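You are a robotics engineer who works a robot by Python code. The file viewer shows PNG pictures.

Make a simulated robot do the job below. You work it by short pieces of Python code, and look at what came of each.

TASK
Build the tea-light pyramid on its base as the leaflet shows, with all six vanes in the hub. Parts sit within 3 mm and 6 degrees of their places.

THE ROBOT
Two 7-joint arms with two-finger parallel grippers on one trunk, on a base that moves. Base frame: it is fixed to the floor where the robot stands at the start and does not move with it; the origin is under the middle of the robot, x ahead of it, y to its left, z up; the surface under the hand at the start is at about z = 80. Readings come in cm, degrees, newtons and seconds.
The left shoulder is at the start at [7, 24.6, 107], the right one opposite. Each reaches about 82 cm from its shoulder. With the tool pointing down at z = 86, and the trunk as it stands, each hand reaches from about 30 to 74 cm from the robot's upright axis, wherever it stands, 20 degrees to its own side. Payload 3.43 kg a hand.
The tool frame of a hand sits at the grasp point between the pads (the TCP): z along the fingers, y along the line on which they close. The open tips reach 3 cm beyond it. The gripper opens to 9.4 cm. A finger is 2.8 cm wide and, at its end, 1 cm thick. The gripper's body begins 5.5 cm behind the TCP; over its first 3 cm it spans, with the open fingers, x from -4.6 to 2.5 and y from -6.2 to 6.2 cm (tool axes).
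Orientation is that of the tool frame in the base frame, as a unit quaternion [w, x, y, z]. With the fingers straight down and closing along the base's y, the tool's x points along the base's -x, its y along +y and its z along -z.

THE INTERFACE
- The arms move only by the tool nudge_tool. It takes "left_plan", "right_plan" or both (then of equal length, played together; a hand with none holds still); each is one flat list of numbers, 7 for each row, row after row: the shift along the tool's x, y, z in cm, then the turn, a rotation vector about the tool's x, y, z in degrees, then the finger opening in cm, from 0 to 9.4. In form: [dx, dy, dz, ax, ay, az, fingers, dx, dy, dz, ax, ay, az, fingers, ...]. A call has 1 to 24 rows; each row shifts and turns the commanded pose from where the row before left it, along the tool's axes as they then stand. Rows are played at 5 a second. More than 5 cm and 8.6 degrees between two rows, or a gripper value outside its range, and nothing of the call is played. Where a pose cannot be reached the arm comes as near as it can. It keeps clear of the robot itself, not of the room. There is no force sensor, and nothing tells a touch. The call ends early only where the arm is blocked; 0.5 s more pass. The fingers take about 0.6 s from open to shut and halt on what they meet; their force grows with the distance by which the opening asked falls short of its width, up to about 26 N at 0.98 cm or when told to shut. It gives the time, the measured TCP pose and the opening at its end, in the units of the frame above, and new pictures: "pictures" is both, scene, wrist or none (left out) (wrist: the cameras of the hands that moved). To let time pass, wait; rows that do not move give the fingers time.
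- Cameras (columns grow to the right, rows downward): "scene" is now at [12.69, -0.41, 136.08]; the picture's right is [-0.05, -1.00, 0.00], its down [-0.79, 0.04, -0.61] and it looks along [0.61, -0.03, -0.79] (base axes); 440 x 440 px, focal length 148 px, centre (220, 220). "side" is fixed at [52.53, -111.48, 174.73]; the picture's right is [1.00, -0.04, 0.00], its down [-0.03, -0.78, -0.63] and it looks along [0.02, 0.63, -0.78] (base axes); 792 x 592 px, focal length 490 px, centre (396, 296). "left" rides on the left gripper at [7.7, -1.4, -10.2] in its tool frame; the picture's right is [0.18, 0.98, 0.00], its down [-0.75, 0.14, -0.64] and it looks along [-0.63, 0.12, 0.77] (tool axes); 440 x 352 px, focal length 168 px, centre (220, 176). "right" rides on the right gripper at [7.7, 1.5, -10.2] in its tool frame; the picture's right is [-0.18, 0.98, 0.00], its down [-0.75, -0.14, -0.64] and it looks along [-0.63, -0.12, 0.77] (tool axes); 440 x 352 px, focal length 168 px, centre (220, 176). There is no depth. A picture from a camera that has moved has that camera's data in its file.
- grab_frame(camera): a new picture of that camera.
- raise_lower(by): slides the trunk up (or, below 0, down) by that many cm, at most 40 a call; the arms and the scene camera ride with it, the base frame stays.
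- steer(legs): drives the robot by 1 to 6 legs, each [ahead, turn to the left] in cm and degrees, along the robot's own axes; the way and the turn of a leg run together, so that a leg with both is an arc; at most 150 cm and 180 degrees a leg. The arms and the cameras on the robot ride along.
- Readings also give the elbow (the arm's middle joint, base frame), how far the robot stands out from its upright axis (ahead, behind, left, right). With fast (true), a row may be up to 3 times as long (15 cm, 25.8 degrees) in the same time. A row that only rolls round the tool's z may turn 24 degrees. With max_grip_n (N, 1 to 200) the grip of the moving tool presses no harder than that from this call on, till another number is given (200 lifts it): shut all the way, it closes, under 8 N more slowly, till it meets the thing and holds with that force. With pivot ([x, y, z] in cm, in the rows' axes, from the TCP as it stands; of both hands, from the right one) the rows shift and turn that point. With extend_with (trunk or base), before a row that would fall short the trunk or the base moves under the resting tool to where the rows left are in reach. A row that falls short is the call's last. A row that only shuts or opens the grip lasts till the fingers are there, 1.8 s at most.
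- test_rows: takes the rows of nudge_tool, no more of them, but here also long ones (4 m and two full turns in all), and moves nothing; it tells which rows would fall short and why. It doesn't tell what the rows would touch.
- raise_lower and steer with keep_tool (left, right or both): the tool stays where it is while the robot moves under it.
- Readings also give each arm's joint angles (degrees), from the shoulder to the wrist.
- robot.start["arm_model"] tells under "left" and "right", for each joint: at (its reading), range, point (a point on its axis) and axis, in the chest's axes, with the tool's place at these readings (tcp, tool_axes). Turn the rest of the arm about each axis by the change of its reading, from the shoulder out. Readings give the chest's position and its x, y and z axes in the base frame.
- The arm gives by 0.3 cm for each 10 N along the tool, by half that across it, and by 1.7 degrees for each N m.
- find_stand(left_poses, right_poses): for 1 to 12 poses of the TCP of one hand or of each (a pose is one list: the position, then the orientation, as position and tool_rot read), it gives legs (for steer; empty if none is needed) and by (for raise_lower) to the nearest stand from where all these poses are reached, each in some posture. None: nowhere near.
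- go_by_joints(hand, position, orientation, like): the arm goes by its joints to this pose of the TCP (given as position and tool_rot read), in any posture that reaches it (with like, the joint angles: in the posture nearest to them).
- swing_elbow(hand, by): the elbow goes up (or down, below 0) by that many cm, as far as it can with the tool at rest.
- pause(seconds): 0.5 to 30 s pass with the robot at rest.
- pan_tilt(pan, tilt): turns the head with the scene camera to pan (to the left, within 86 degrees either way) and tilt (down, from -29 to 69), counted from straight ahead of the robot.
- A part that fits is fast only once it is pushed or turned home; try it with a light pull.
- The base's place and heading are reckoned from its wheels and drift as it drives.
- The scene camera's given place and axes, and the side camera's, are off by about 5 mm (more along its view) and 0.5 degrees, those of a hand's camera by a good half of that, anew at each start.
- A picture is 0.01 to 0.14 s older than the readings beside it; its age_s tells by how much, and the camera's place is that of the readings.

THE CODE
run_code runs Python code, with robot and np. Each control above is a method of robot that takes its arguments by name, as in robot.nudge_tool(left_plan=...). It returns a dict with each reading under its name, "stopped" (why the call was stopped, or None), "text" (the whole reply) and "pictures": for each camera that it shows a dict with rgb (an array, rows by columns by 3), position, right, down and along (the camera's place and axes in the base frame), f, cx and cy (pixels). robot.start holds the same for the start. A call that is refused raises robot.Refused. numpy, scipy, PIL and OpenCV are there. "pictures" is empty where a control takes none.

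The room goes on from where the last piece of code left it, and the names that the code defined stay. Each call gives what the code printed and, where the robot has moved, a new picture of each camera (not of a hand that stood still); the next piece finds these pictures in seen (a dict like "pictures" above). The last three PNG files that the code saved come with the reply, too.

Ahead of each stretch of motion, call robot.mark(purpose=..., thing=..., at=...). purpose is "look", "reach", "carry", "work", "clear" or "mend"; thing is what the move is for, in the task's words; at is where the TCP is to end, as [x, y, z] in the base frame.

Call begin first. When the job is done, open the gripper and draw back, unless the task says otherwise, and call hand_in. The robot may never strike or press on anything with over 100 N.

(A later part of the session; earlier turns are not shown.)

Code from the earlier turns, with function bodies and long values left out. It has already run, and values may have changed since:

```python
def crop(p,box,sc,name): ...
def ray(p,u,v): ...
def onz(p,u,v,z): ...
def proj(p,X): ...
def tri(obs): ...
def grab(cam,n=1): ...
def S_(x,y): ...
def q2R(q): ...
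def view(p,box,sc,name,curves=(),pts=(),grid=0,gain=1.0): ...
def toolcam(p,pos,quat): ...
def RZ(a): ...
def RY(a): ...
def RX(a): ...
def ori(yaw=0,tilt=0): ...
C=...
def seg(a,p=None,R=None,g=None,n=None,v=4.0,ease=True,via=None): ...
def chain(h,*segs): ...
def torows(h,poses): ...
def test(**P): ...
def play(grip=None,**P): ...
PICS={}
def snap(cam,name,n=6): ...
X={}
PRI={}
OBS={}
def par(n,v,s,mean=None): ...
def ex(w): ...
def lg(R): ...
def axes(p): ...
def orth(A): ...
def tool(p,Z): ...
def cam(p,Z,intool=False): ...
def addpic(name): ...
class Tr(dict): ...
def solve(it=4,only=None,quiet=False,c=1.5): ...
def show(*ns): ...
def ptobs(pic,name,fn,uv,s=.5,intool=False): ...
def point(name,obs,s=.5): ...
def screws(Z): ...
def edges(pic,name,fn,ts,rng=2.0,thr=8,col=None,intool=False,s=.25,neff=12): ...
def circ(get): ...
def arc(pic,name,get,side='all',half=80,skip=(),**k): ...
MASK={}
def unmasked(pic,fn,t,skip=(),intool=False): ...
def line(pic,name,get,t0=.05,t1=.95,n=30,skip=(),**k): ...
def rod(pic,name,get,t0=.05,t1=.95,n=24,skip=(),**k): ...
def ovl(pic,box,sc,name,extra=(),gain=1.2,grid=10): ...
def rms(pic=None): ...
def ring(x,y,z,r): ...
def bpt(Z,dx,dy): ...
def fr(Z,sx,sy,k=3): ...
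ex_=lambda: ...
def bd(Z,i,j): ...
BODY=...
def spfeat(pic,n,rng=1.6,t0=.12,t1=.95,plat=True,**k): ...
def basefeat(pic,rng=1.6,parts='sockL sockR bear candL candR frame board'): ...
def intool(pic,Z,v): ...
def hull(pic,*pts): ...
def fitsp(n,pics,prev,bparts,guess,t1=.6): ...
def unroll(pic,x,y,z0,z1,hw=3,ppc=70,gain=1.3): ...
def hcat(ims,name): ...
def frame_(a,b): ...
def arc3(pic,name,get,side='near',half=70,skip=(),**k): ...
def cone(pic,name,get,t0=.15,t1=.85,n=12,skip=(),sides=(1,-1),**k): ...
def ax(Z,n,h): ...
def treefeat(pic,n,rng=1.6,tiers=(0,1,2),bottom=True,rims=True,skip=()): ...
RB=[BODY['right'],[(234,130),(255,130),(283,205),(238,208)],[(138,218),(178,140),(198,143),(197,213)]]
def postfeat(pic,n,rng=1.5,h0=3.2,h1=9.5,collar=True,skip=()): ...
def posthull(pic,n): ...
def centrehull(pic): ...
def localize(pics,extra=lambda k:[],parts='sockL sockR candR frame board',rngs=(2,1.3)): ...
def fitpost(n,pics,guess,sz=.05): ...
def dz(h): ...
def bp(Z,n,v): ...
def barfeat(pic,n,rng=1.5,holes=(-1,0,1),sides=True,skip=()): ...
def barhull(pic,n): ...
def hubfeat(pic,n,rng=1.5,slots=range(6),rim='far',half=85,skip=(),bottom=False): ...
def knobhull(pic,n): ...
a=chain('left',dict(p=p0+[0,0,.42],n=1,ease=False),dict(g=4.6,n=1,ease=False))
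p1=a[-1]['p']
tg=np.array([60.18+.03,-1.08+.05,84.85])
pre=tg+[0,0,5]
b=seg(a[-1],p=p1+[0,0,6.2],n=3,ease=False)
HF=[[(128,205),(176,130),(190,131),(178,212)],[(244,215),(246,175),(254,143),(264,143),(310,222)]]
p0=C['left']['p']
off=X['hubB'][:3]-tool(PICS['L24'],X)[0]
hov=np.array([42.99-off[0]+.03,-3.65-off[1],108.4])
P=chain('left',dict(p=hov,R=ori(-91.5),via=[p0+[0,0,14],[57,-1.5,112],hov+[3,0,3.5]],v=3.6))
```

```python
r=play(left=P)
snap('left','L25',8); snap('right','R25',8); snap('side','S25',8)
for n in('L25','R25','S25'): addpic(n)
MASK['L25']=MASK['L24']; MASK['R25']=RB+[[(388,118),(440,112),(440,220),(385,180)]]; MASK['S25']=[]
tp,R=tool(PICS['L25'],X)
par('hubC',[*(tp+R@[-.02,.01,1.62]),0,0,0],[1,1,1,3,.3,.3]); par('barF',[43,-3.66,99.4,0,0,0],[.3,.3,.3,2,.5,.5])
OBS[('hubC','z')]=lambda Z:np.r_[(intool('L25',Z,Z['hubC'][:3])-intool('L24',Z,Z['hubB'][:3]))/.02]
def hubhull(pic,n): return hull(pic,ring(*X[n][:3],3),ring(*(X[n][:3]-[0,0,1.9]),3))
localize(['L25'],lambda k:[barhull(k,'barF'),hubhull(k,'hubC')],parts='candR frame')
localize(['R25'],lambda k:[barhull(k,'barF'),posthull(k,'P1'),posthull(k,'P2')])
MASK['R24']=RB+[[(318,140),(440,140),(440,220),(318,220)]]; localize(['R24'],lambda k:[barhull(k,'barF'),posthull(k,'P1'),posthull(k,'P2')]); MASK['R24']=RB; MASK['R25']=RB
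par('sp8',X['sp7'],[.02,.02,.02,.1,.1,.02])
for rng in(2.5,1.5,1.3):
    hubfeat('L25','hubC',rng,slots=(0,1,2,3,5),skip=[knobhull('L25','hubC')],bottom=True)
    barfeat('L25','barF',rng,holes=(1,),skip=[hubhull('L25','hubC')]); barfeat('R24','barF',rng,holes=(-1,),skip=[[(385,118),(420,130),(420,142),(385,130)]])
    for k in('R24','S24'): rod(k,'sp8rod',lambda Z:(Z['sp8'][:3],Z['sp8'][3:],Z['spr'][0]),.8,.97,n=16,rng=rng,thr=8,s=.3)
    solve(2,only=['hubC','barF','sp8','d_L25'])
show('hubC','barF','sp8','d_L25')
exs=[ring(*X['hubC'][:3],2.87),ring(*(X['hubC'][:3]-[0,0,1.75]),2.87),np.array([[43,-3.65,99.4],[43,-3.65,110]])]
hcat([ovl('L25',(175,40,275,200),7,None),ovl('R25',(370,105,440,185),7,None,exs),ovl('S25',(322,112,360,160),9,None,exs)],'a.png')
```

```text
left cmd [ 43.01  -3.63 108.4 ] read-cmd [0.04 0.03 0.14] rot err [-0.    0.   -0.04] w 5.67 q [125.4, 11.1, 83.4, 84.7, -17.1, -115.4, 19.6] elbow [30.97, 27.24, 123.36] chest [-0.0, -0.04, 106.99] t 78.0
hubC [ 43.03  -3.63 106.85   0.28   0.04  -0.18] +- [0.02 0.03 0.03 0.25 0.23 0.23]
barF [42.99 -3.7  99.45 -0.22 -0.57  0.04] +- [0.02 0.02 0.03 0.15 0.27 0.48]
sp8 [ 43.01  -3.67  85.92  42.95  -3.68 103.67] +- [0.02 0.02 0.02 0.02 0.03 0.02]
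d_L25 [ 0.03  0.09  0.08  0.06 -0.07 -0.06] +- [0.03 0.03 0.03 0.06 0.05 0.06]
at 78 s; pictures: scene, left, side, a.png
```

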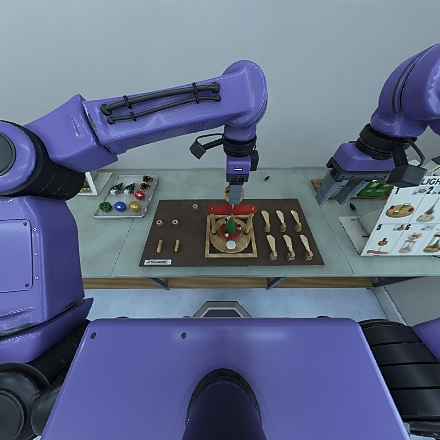

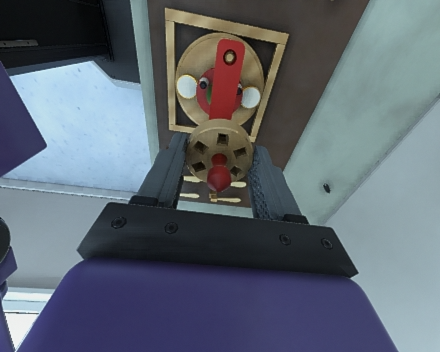

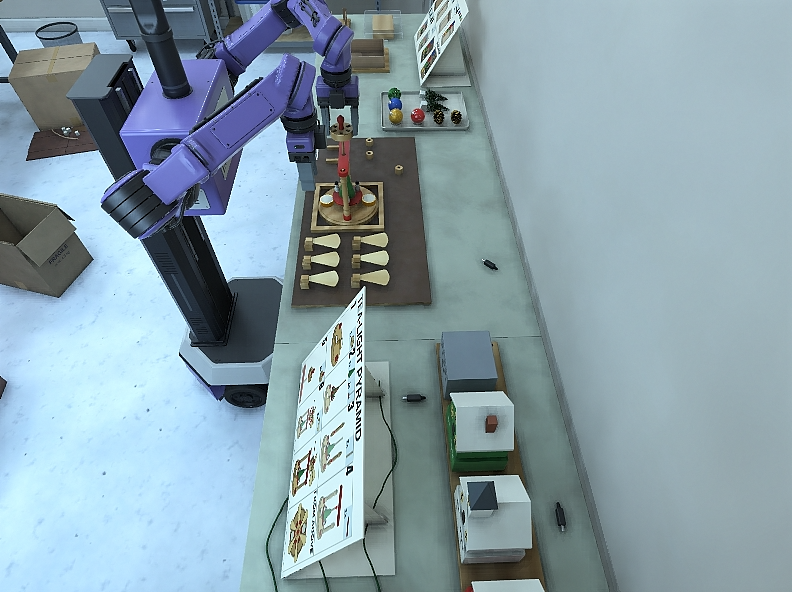

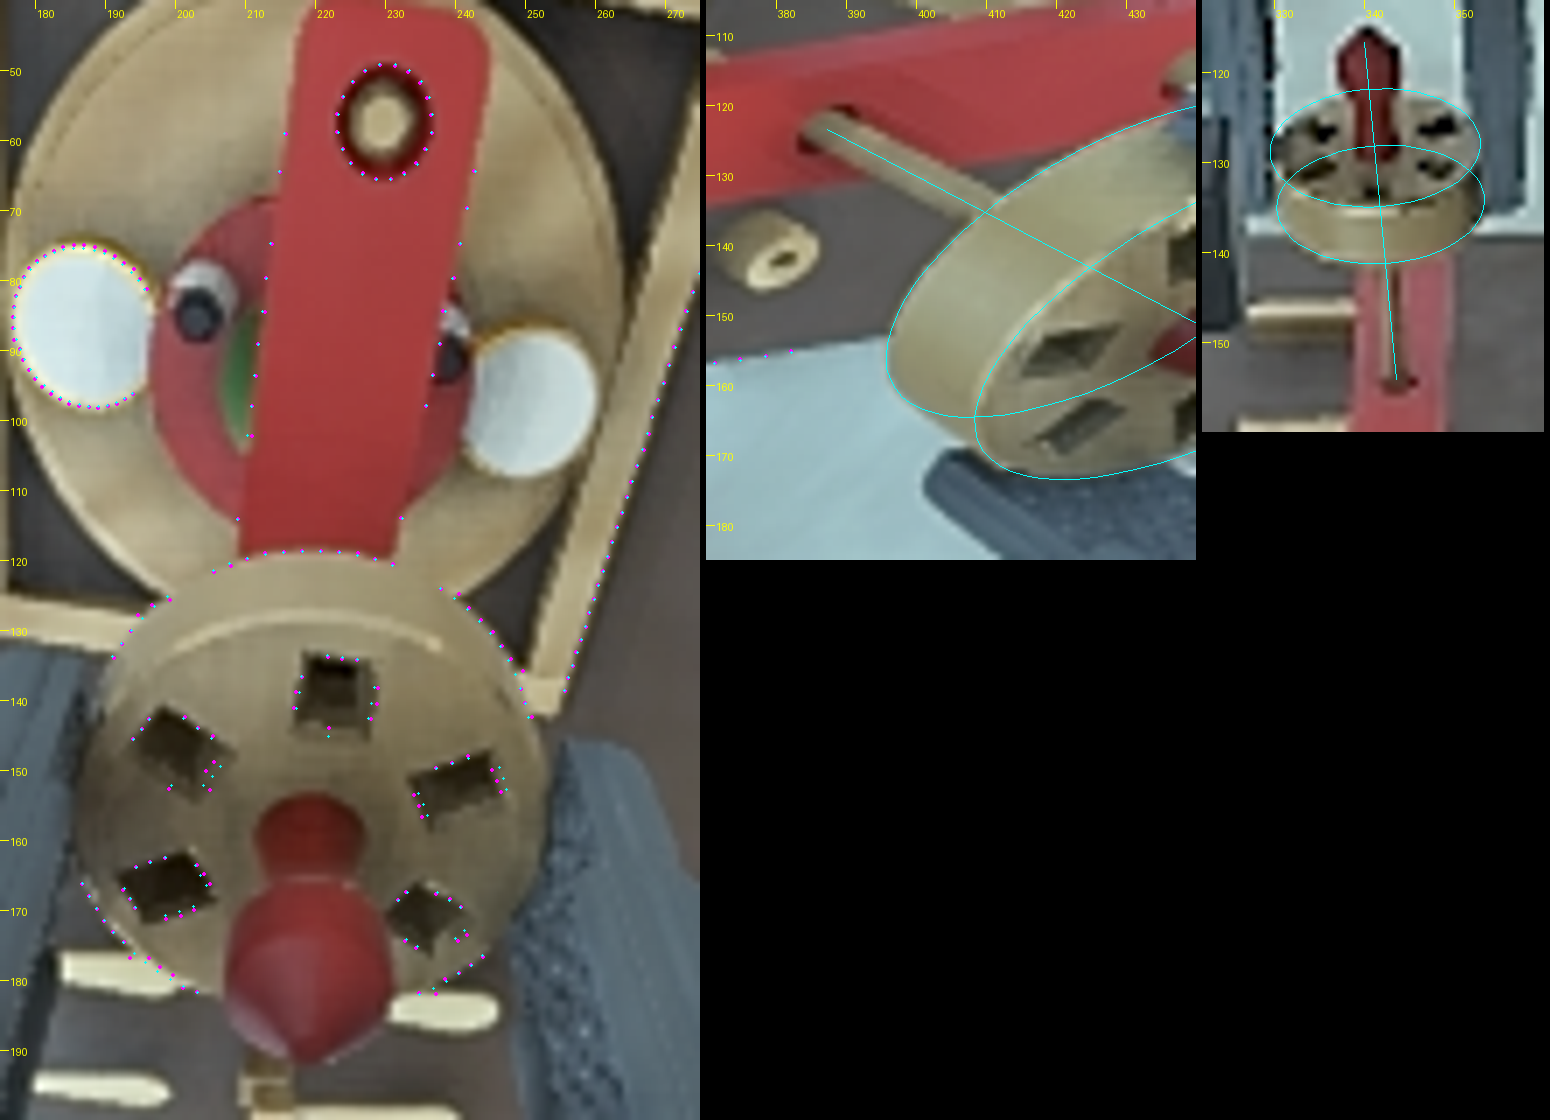

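```python
p0=C['left']['p']; t=p0+[-.05,-.04,0]
r=play(left=chain('left',dict(p=t+[0,0,-.7],n=2,ease=False),dict(p=t+[0,0,-1.7],n=3,ease=False)))
d=dz('left'); print(d)
if d[2]<.25:
    robot.mark(purpose="work",thing="hub",at=list(t+[0,0,-2.5]))
    r=play(left=chain('left',dict(p=t+[0,0,-2.65],n=4,ease=False))); print(dz('left'))
def chkhub(nm):
    snap('left',nm,8); addpic(nm); MASK[nm]=MASK['L24']; PRI['d_'+nm][1][:]=[.2,.2,.5,.4,.4,.3]; X['d_'+nm][:]=X['d_L25']; X['d_'+nm][2]=dz('left')[2]
    tp,R=tool(PICS[nm],X); par('hub'+nm,[*(tp+R@[-.02,.01,1.62]),0,0,0],[1,1,.05,3,.3,.3])
    localize([nm],lambda k:[barhull(k,'barF'),hubhull(k,'hub'+nm)],parts='candR frame')
    for rng in(2,1.3):
        barfeat(nm,'barF',rng,holes=(1,),skip=[hubhull(nm,'hub'+nm)]); solve(2,only=['d_'+nm])
    tp,R=tool(PICS[nm],X); show('d_'+nm); print('hub top',tp+R@[-.02,.01,1.62])
chkhub('L26'); snap('side','S26',6); addpic('S26')
hcat([ovl('L26',(175,40,275,200),7,None),view(PICS['S26'],(322,112,365,170),12,None,grid=10)],'a.png')
```

```text
left cmd [ 42.96  -3.67 106.7 ] read-cmd [-0.01  0.02  0.17] rot err [-0.    0.   -0.04] w 5.67 q [124.1, 11.5, 82.7, 86.6, -19.7, -112.7, 19.1] elbow [30.86, 27.74, 122.92] chest [-0.02, -0.04, 107.0] t 79.4
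[-0.04 -0.02  0.07]
left cmd [ 42.96  -3.67 105.75] read-cmd [ 0.04  0.   -0.02] rot err [-0.    0.   -0.04] w 5.67 q [123.3, 11.8, 82.3, 87.7, -21.3, -111.2, 18.7] elbow [31.26, 27.67, 122.9] chest [-0.01, -0.04, 107.0] t 80.5
[ 0.03 -0.07 -0.06]
d_L26 [ 0.05  0.06  0.07  0.08 -0.14 -0.1 ] +- [0.01 0.01 0.03 0.04 0.04 0.07]
hub top [ 43.    -3.69 104.19]
at 80 s; pictures: scene, left, side, a.png
```

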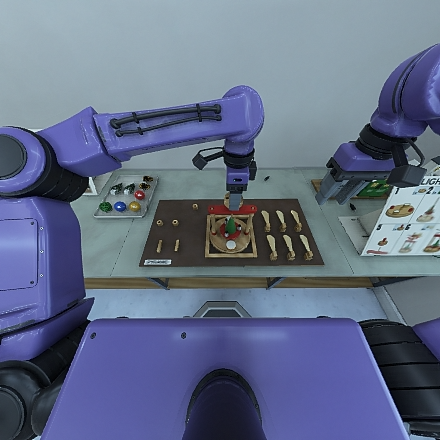

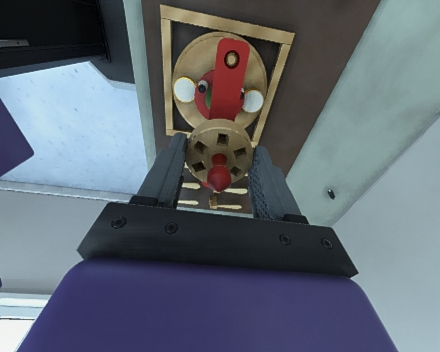

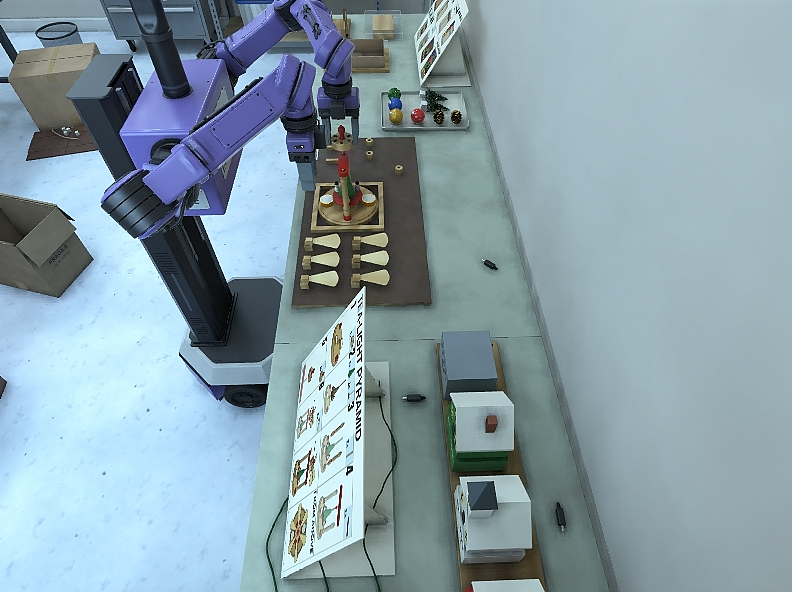

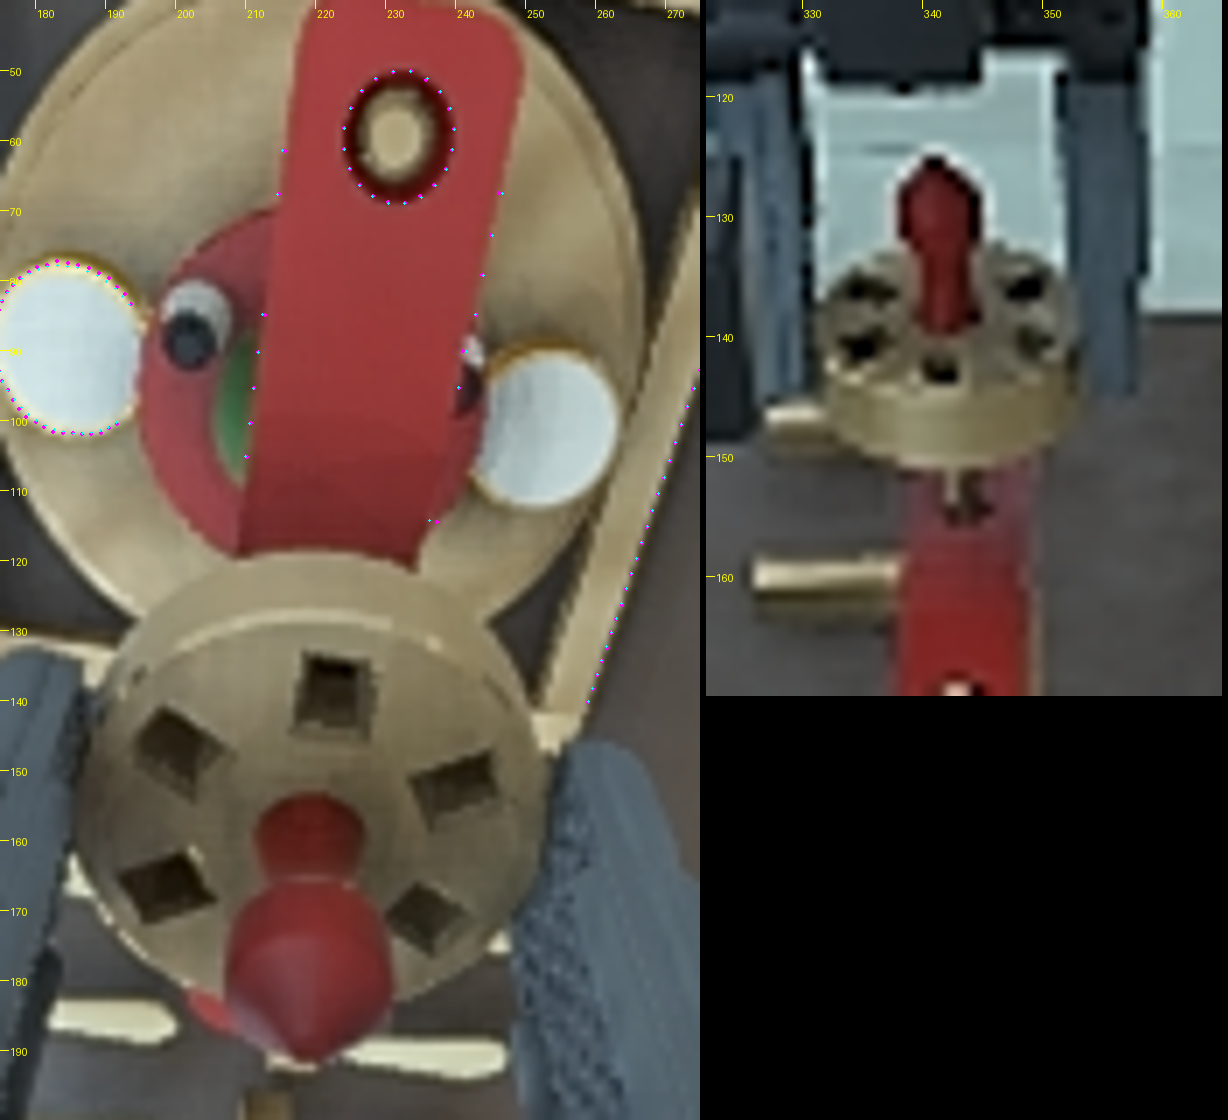

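```python
r=play(left=chain('left',dict(p=C['left']['p']+[-.01,0,-.5],n=2,ease=False))); print(dz('left'))
chkhub('L27')
```

```text
left cmd [ 42.95  -3.67 105.25] read-cmd [-0.07 -0.14  0.56] rot err [-0.08 -0.08 -0.04] w 5.67 q [123.3, 11.9, 82.2, 88.1, -21.6, -110.8, 18.7] elbow [31.26, 27.67, 122.9] chest [-0.12, -0.04, 107.04] t 81.0
[-0.07 -0.05  0.47]
d_L27 [-0.02  0.05  0.54 -0.06 -0.1  -0.09] +- [0.01 0.01 0.03 0.04 0.04 0.07]
hub top [ 42.92  -3.7  104.15]
at 81 s; pictures: scene, side
```

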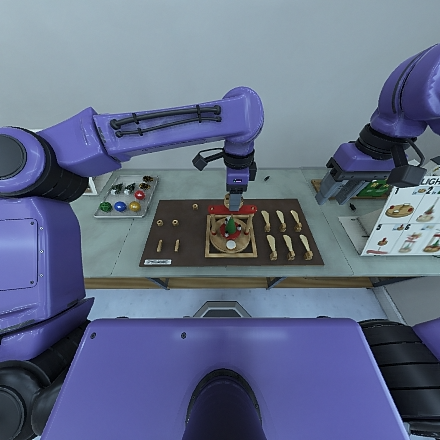

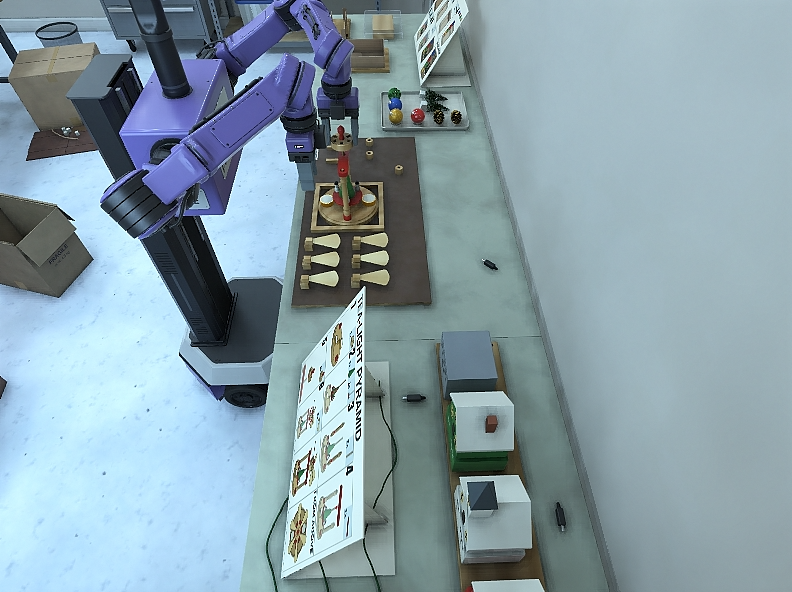

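```python
c11=cam(PICS['L11'],X); c4=cam(PICS['L4'],X); c13=cam(PICS['L13'],X); cR=cam(PICS['R20'],X)
# vane nearest the base, far row: corners of the block's top (inner-right, inner-left, outer-right, outer-left)
A=[((41.3,55.0),(107.0,96.7)),((55.2,57.5),(114.8,98.0)),((57.3,69.0),(109.3,108.8)),((70.3,71.0),(116.5,109.5))]
for a,b in A: print(tri([(c11,*a),(c4,*b)]))
zt=84.1
def atx(c,u,v,x): d=ray(c,u,v); return c['position']+d*(x-c['position'][0])/d[0]
Pq=tri([(c11,*A[1][0]),(c4,*A[1][1])])[0]; print('block bottom inner-left',atx(c11,57.6,41.8,Pq[0]),'inner-right',atx(c11,44,40.3,Pq[0]))
for uv in((41,11.8),(62.8,16.6),(79,36.5)): print('holder foot',onz(c11,*uv,81.33))
h=onz(c11,62.8,16.6,81.33); print('holder top',atx(c11,59.2,36.8,h[0]),atx(c11,35.8,31.7,h[0]))
view(PICS['L13'],(20,0,180,160),8,'a.png',grid=10,gain=1.3); view(PICS['R20'],(165,35,275,165),10,'b.png',grid=10,gain=1.3); view(PICS['L24'],(0,240,80,300),14,'c.png',grid=10,gain=1.6)
```

```text
(array([ 45.07, -20.28,  84.97]), [array([0.2, 0.1]), array([-0.1, -0.1])])
(array([ 45.07, -19.19,  84.93]), [array([-0.1, -0. ]), array([0., 0.])])
(array([ 46.87, -20.35,  84.94]), [array([0.2, 0. ]), array([-0.1, -0. ])])
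(array([ 46.83, -19.24,  84.9 ]), [array([-0.8, -0.2]), array([0.4, 0.2])])
block bottom inner-left [ 45.07 -19.29  83.43] inner-right [ 45.07 -20.37  83.56]
holder foot [ 44.63 -20.71  81.33]
holder foot [ 44.61 -18.95  81.33]
holder foot [ 46.55 -18.88  81.33]
holder top [ 44.61 -18.85  83.27] [ 44.61 -20.69  83.27]
at 81 s; pictures: a.png, b.png, c.png
```

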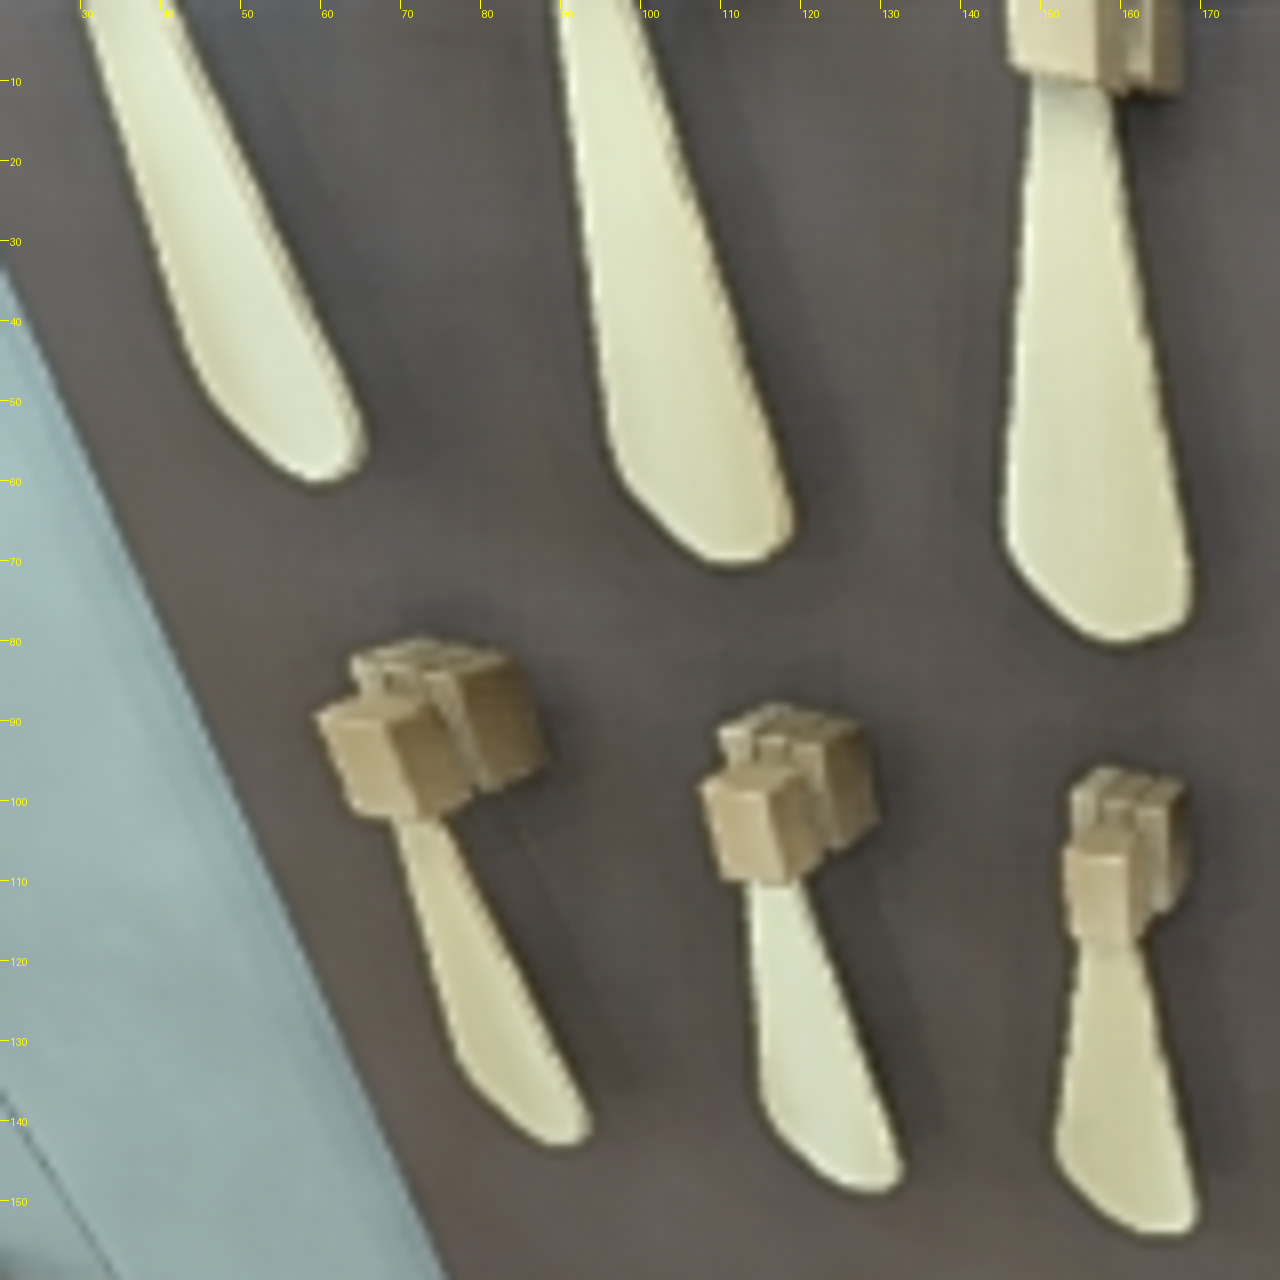

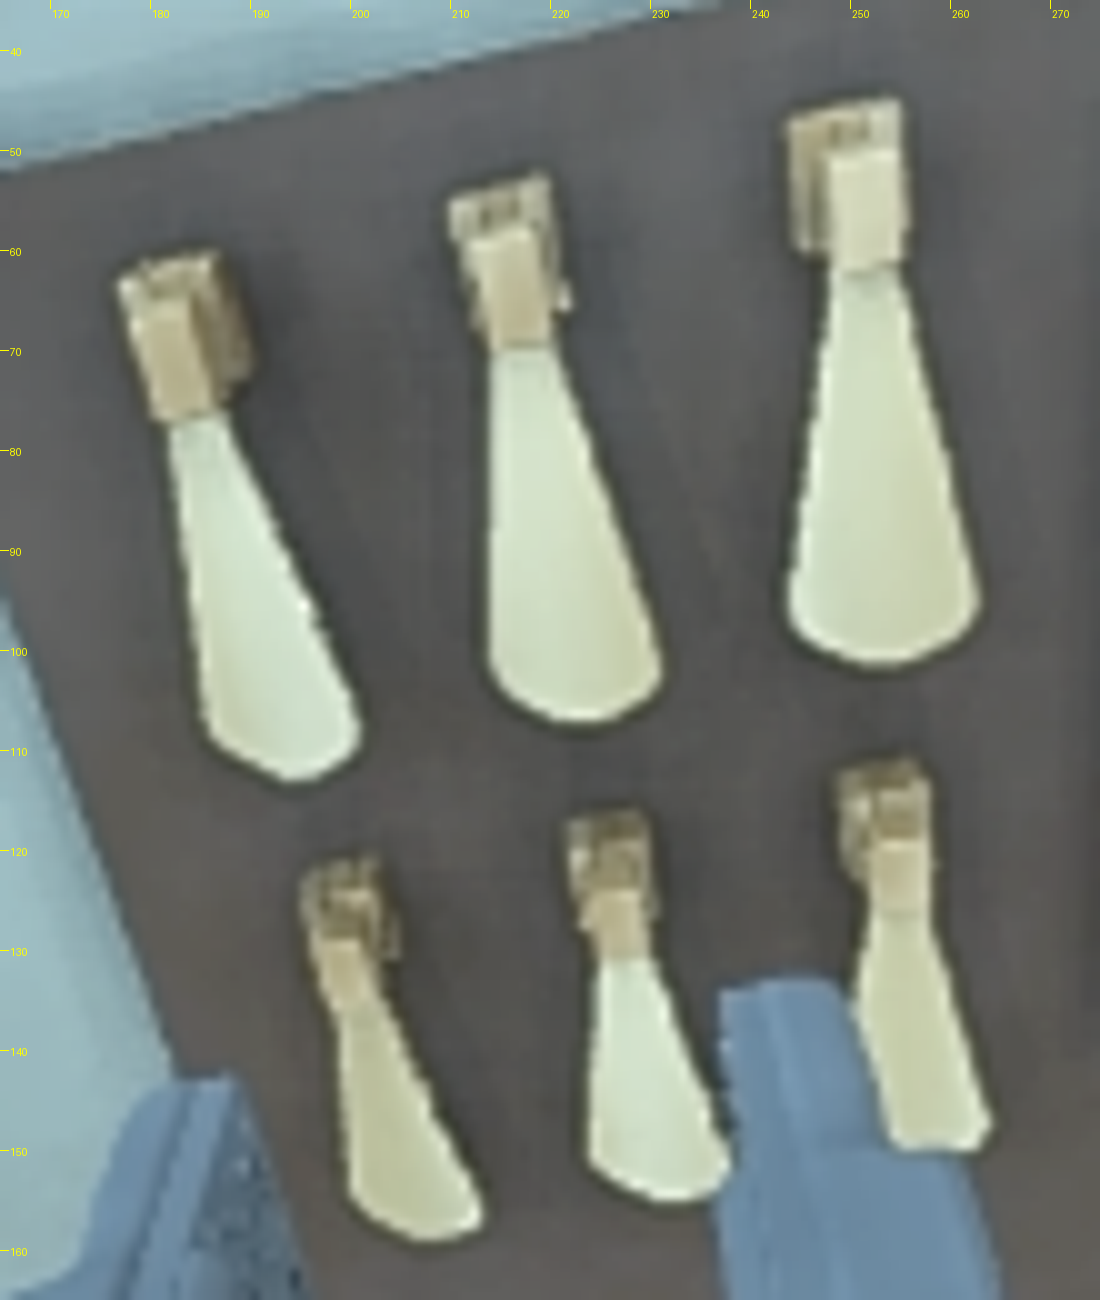

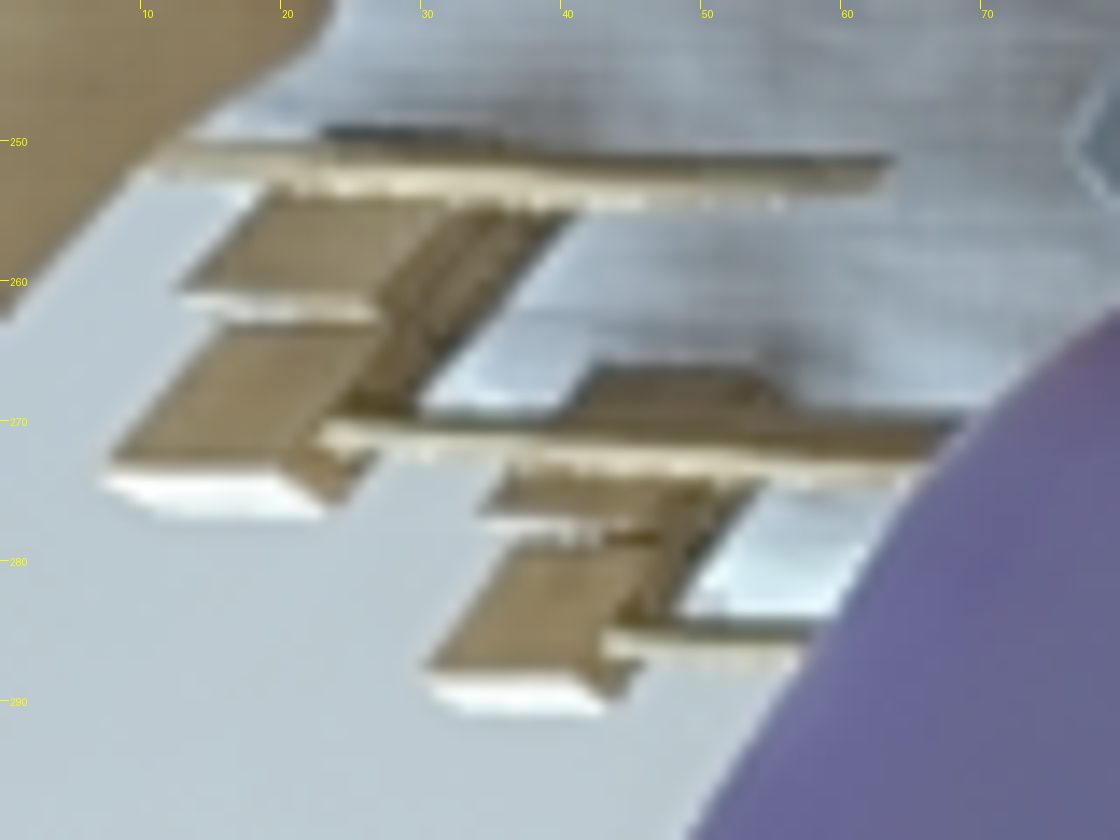

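```python
# vane frame: origin = middle of the block's inner top edge; x outward; params x,y,z,yaw,roll(about x),pitch(about y)
cR=cam(PICS['R20'],X)
init={'v0':(251.2,50.2),'v1':(215.2,58.3),'v2':(181.3,65.2),'v3':(254.9,119),'v4':(226.7,124.3),'v5':(198.6,128.8)}
for n,uv in init.items():
    q=onz(cR,*uv,84.93); print(n,q); par(n,[q[0],q[1],84.93,0,0,0],[1,1,.03,3,.01,.01])
par('vd',[1.8,.55,1.62],.1)   # length, half width, height
par('vb',[-.65,25,.6,.21,.25],[.3,10,.2,.1,.1])   # blade mid z, pitch, half width at root, slope, thickness
def blade(Z,s,side,face):
    zb,al,w0,k,th=Z['vb']; a=np.radians(al); w=side*(w0+k*s); h=face*th/2
    return np.array([Z['vd'][0]+s,w*np.cos(a)-h*np.sin(a),zb+w*np.sin(a)+h*np.cos(a)])
def vloc(pic,n,it=False):
    b=X[n]; return (RZ(b[3])@RX(b[4])@RY(b[5])).T@(cam(PICS[pic],X,it)['position']-b[:3])
def vanefeat(pic,n,rng=1.5,skip=(),s0=1.0,s1=6.0,block=True,bl=True,it=False):
    cl=vloc(pic,n,it)
    if bl:
      for side in(1,-1):
        a=np.radians(X['vb'][1]); e=np.array([0,np.cos(a),np.sin(a)])*side; nn=np.array([0,-np.sin(a),np.cos(a)])
        v=cl-blade(X,3,side,0); e2=e-np.array([X['vb'][3],0,0]); face=np.sign(v@nn)*(1 if v@e2<0 else -1)
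        line(pic,n+'b%d'%side,lambda Z,side=side,face=face:(bp(Z,n,blade(Z,s0,side,face)),bp(Z,n,blade(Z,s1,side,face))),0,1,n=24,rng=rng,thr=14,s=.3,skip=skip,intool=it)
    if block:
        def P_(Z,i,j,k): d=Z['vd']; return bp(Z,n,[i*d[0],j*d[1],-k*d[2]])
        line(pic,n+'ti',lambda Z:(P_(Z,0,-1,0),P_(Z,0,1,0)),.2,.8,n=6,rng=min(rng,1.3),thr=7,s=.35,skip=skip,intool=it)
        for j in(1,-1): line(pic,n+'t%d'%j,lambda Z,j=j:(P_(Z,0,j,0),P_(Z,1,j,0)),.2,.85,n=8,rng=min(rng,1.3),thr=7,s=.35,skip=skip,intool=it)
        line(pic,n+'to',lambda Z:(P_(Z,1,-1,0),P_(Z,1,1,0)),.2,.8,n=6,rng=min(rng,1.3),thr=7,s=.35,skip=skip,intool=it)
def vwire(n):
    d=X['vd']; L,w,h=d; o=[bp(X,n,[[0,-w,z],[0,w,z],[L,w,z],[L,-w,z],[0,-w,z]]) for z in(0,-h)]
    o+=[bp(X,n,[[x,y,0],[x,y,-h]]) for x in(0,L) for y in(w,-w)]
    o+=[bp(X,n,np.array([blade(X,0,1,1),blade(X,6.5,1,1),blade(X,6.5,-1,1),blade(X,0,-1,1),blade(X,0,1,1)]))]
    return o
VS=list(init); allw=lambda:sum([vwire(n) for n in VS],[])
hcat([ovl('R20',(170,40,270,165),7,None,allw()),ovl('L13',(50,0,180,160),6,None,allw())],'a.png'); ovl('L11',(0,0,130,115),10,'b.png',allw())
```

```text
v0 [ 32.52 -19.71  84.93]
v1 [ 32.51 -26.18  84.93]
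v2 [ 32.4  -32.54  84.93]
v3 [ 45.06 -19.68  84.93]
v4 [ 45.12 -26.07  84.93]
v5 [ 44.99 -32.64  84.93]
at 81 s; pictures: a.png, b.png
```

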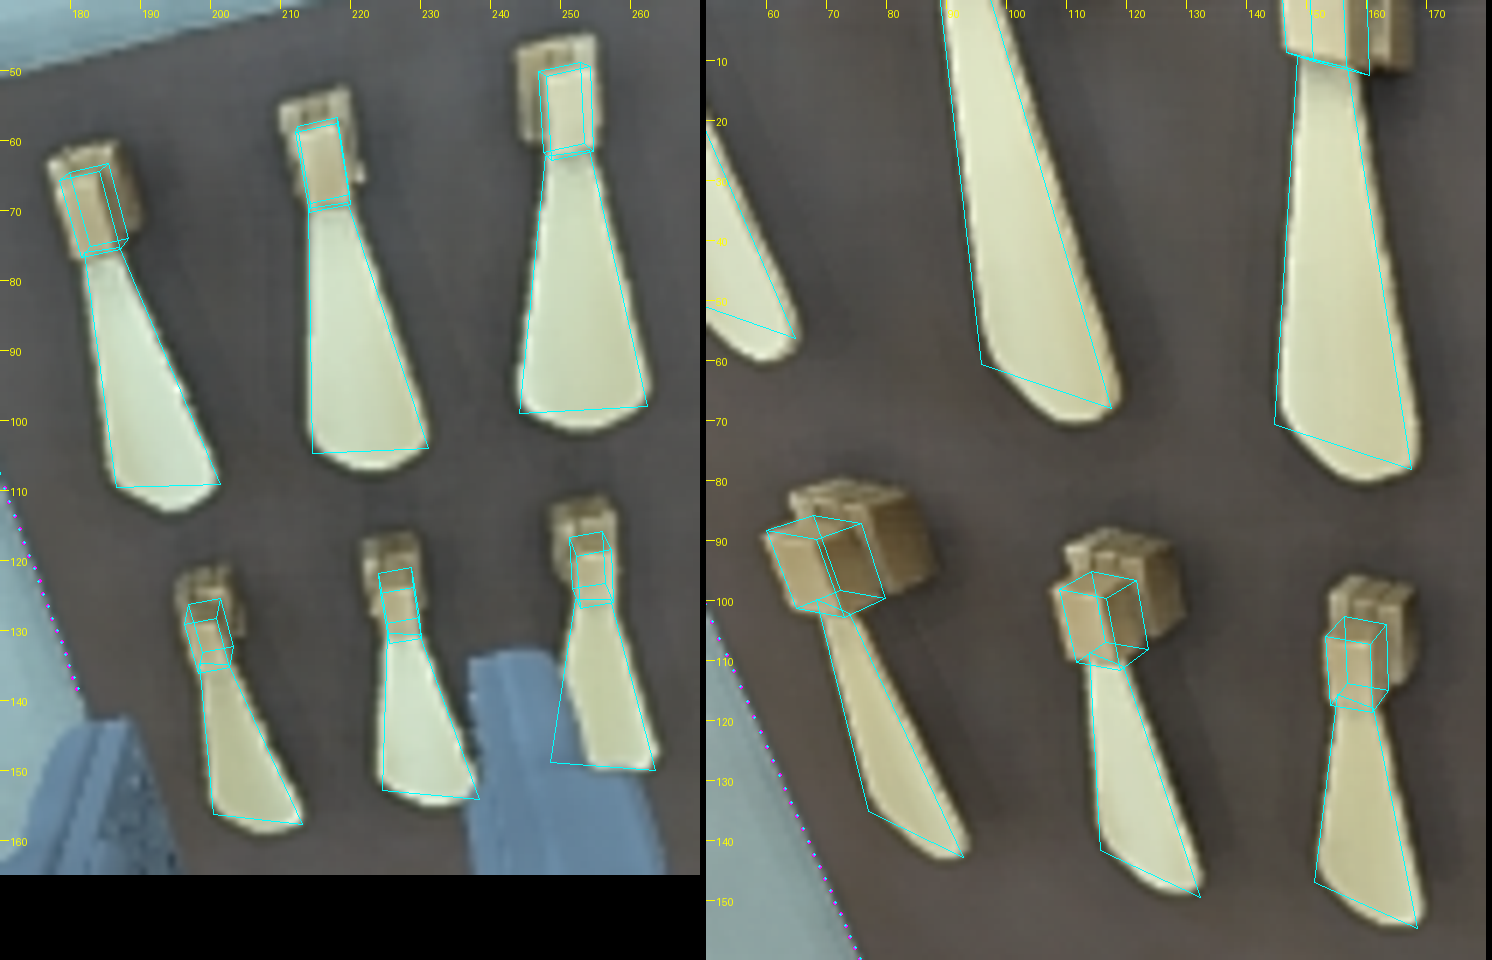

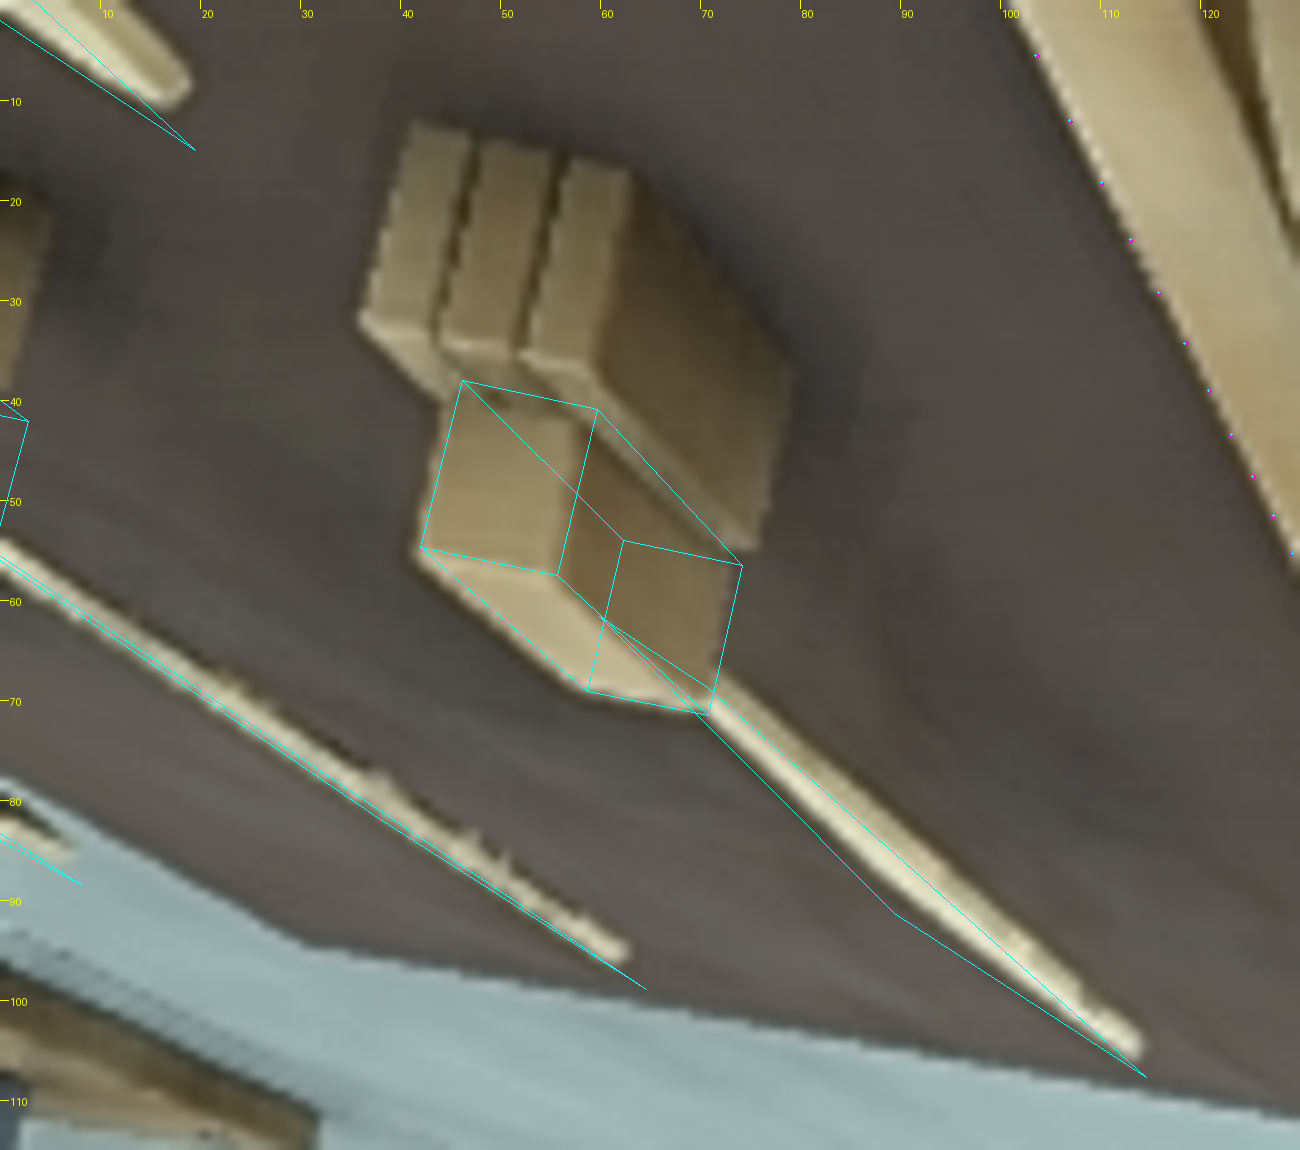

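```python
for n in VS: PRI[n][1][:]=[1,1,.05,3,1.5,1.5]; PRI[n][0][5]=1.5; X[n][5]=1.5
X['vb'][:]=[-.7,28,.6,.21,.25]
for rng in(2.5,1.6,1.3):
    for n in VS:
        for k in('R20','R0','L4','L13','L14','S0'):
            vanefeat(k,n,rng,block=(k!='S0'))
    vanefeat('L11','v3',rng); vanefeat('L11','v4',rng,block=False,s0=2)
    solve(2,only=VS+['vd','vb'])
show(*VS,'vd','vb')
hcat([ovl('R20',(170,40,270,165),7,None,allw()),ovl('L13',(50,0,180,160),6,None,allw())],'a.png'); ovl('L11',(0,0,130,115),10,'b.png',allw())
for s in(0,.5,1,1.5): print(s,blade(X,s,1,1),blade(X,s,1,-1),blade(X,s,-1,1))
```

```text
v0 [ 32.41 -19.7   84.97  -0.04   1.44   1.81] +- [0.01 0.01 0.03 0.13 0.49 0.33]
v1 [ 32.49 -26.19  84.99  -0.19   0.64   2.26] +- [0.01 0.01 0.03 0.16 0.46 0.31]
v2 [ 32.46 -32.71  84.96  -0.1    0.94   1.99] +- [0.02 0.02 0.03 0.19 0.46 0.31]
v3 [ 45.01 -19.7   85.02   0.06   0.47   2.13] +- [0.01 0.01 0.01 0.13 0.45 0.2 ]
v4 [ 44.99 -26.18  85.03   0.12   0.38   1.78] +- [0.01 0.01 0.02 0.18 0.47 0.26]
v5 [ 44.98 -32.69  85.03  -0.25   0.8    2.39] +- [0.01 0.02 0.02 0.21 0.45 0.27]
vd [1.83 0.6  1.62] +- [0.01 0.   0.1 ]
vb [-0.66 26.05  0.59  0.23  0.19] +- [0.01 0.47 0.01 0.   0.01]
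0 [ 1.83  0.49 -0.31] [ 1.83  0.57 -0.48] [ 1.83 -0.57 -0.83]
0.5 [ 2.33  0.6  -0.26] [ 2.33  0.68 -0.43] [ 2.33 -0.68 -0.88]
1 [ 2.83  0.7  -0.21] [ 2.83  0.78 -0.38] [ 2.83 -0.78 -0.93]
1.5 [ 3.33  0.81 -0.16] [ 3.33  0.89 -0.33] [ 3.33 -0.89 -0.98]
at 81 s; pictures: a.png, b.png
```

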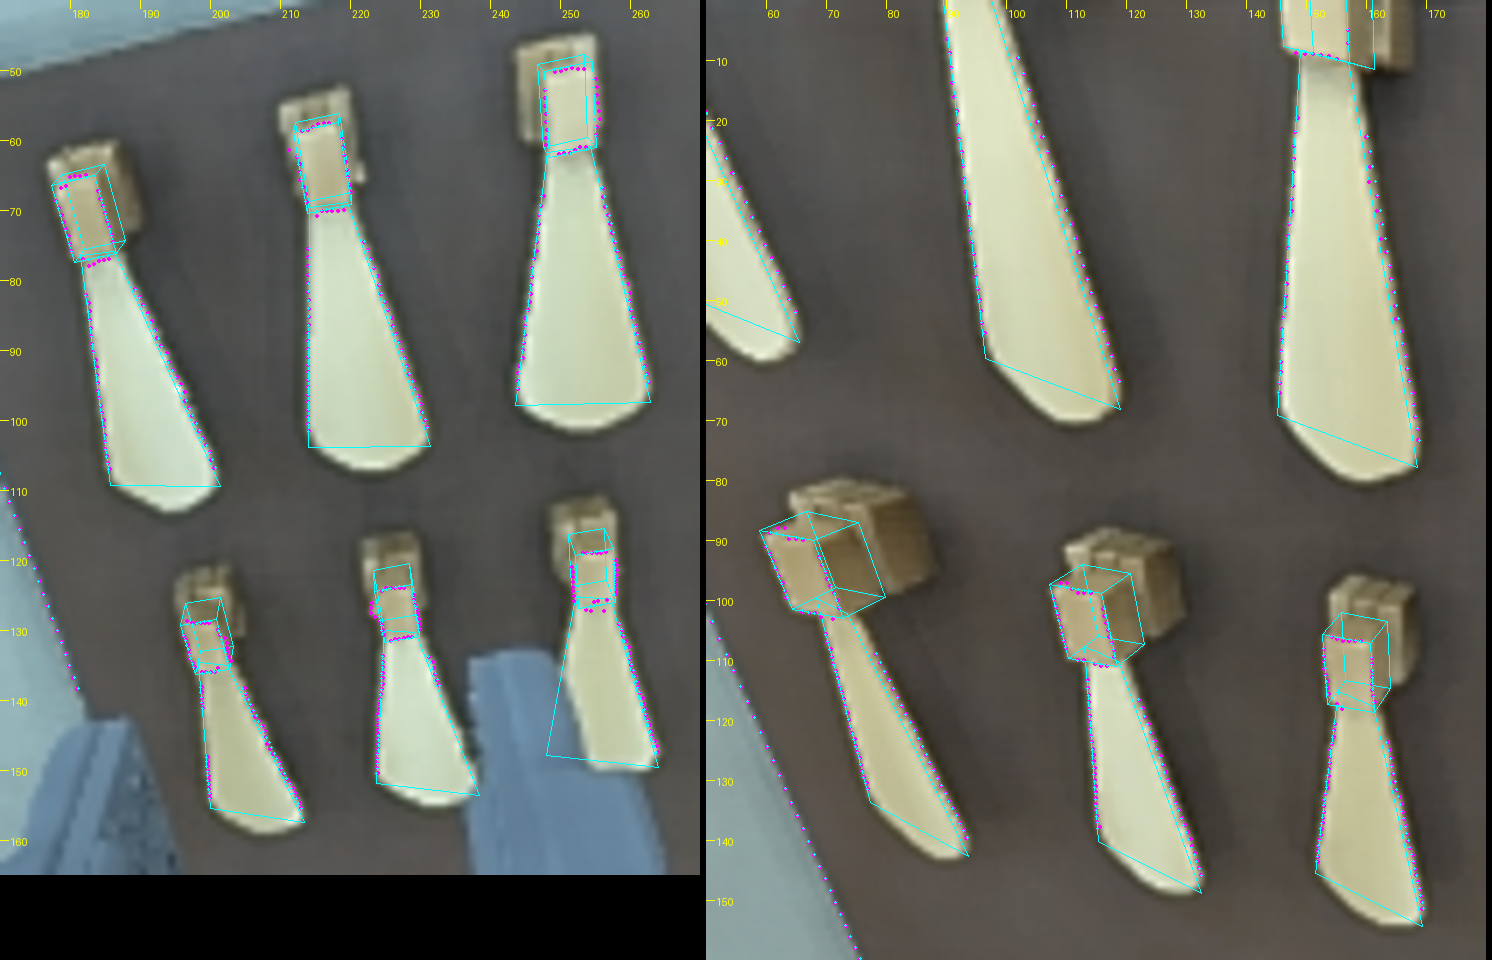

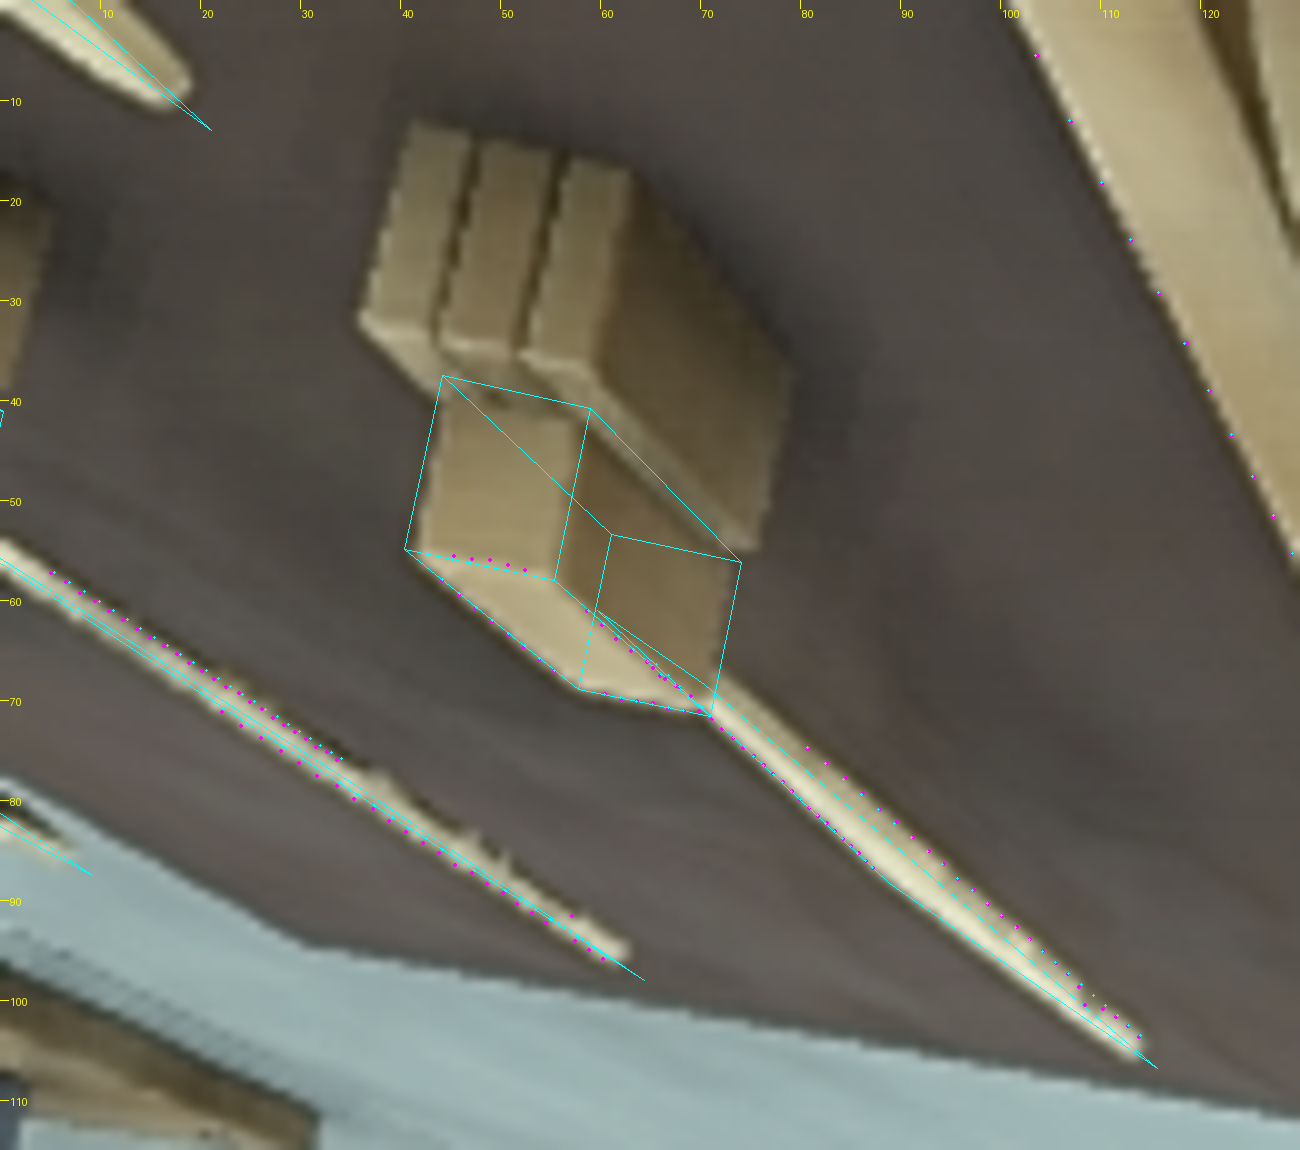

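```python
def fingerwire(pic,w,y_extra=0):
    tp,R=tool(PICS[pic],X); o=[]
    for s in(1,-1):
        for t in(0,1.0):
            y=s*(w/2+t); o.append(np.array([[1.4,y,-3],[1.4,y,3],[-1.4,y,3],[-1.4,y,-3]])@R.T+tp)
    return o
a=ovl('R9',(355,160,440,225),9,None,fingerwire('L9',2.69)); b=ovl('L9',(170,125,270,205),8,None,fingerwire('L9',2.69))
hcat([a,b],'a.png')
a=ovl('R13',(305,110,400,165),8,None,fingerwire('L13',1.66)); b=ovl('R22',(375,100,440,175),9,None,fingerwire('L22',2.56))
hcat([a,b],'b.png')
```

```text
at 81 s; pictures: a.png, b.png
```

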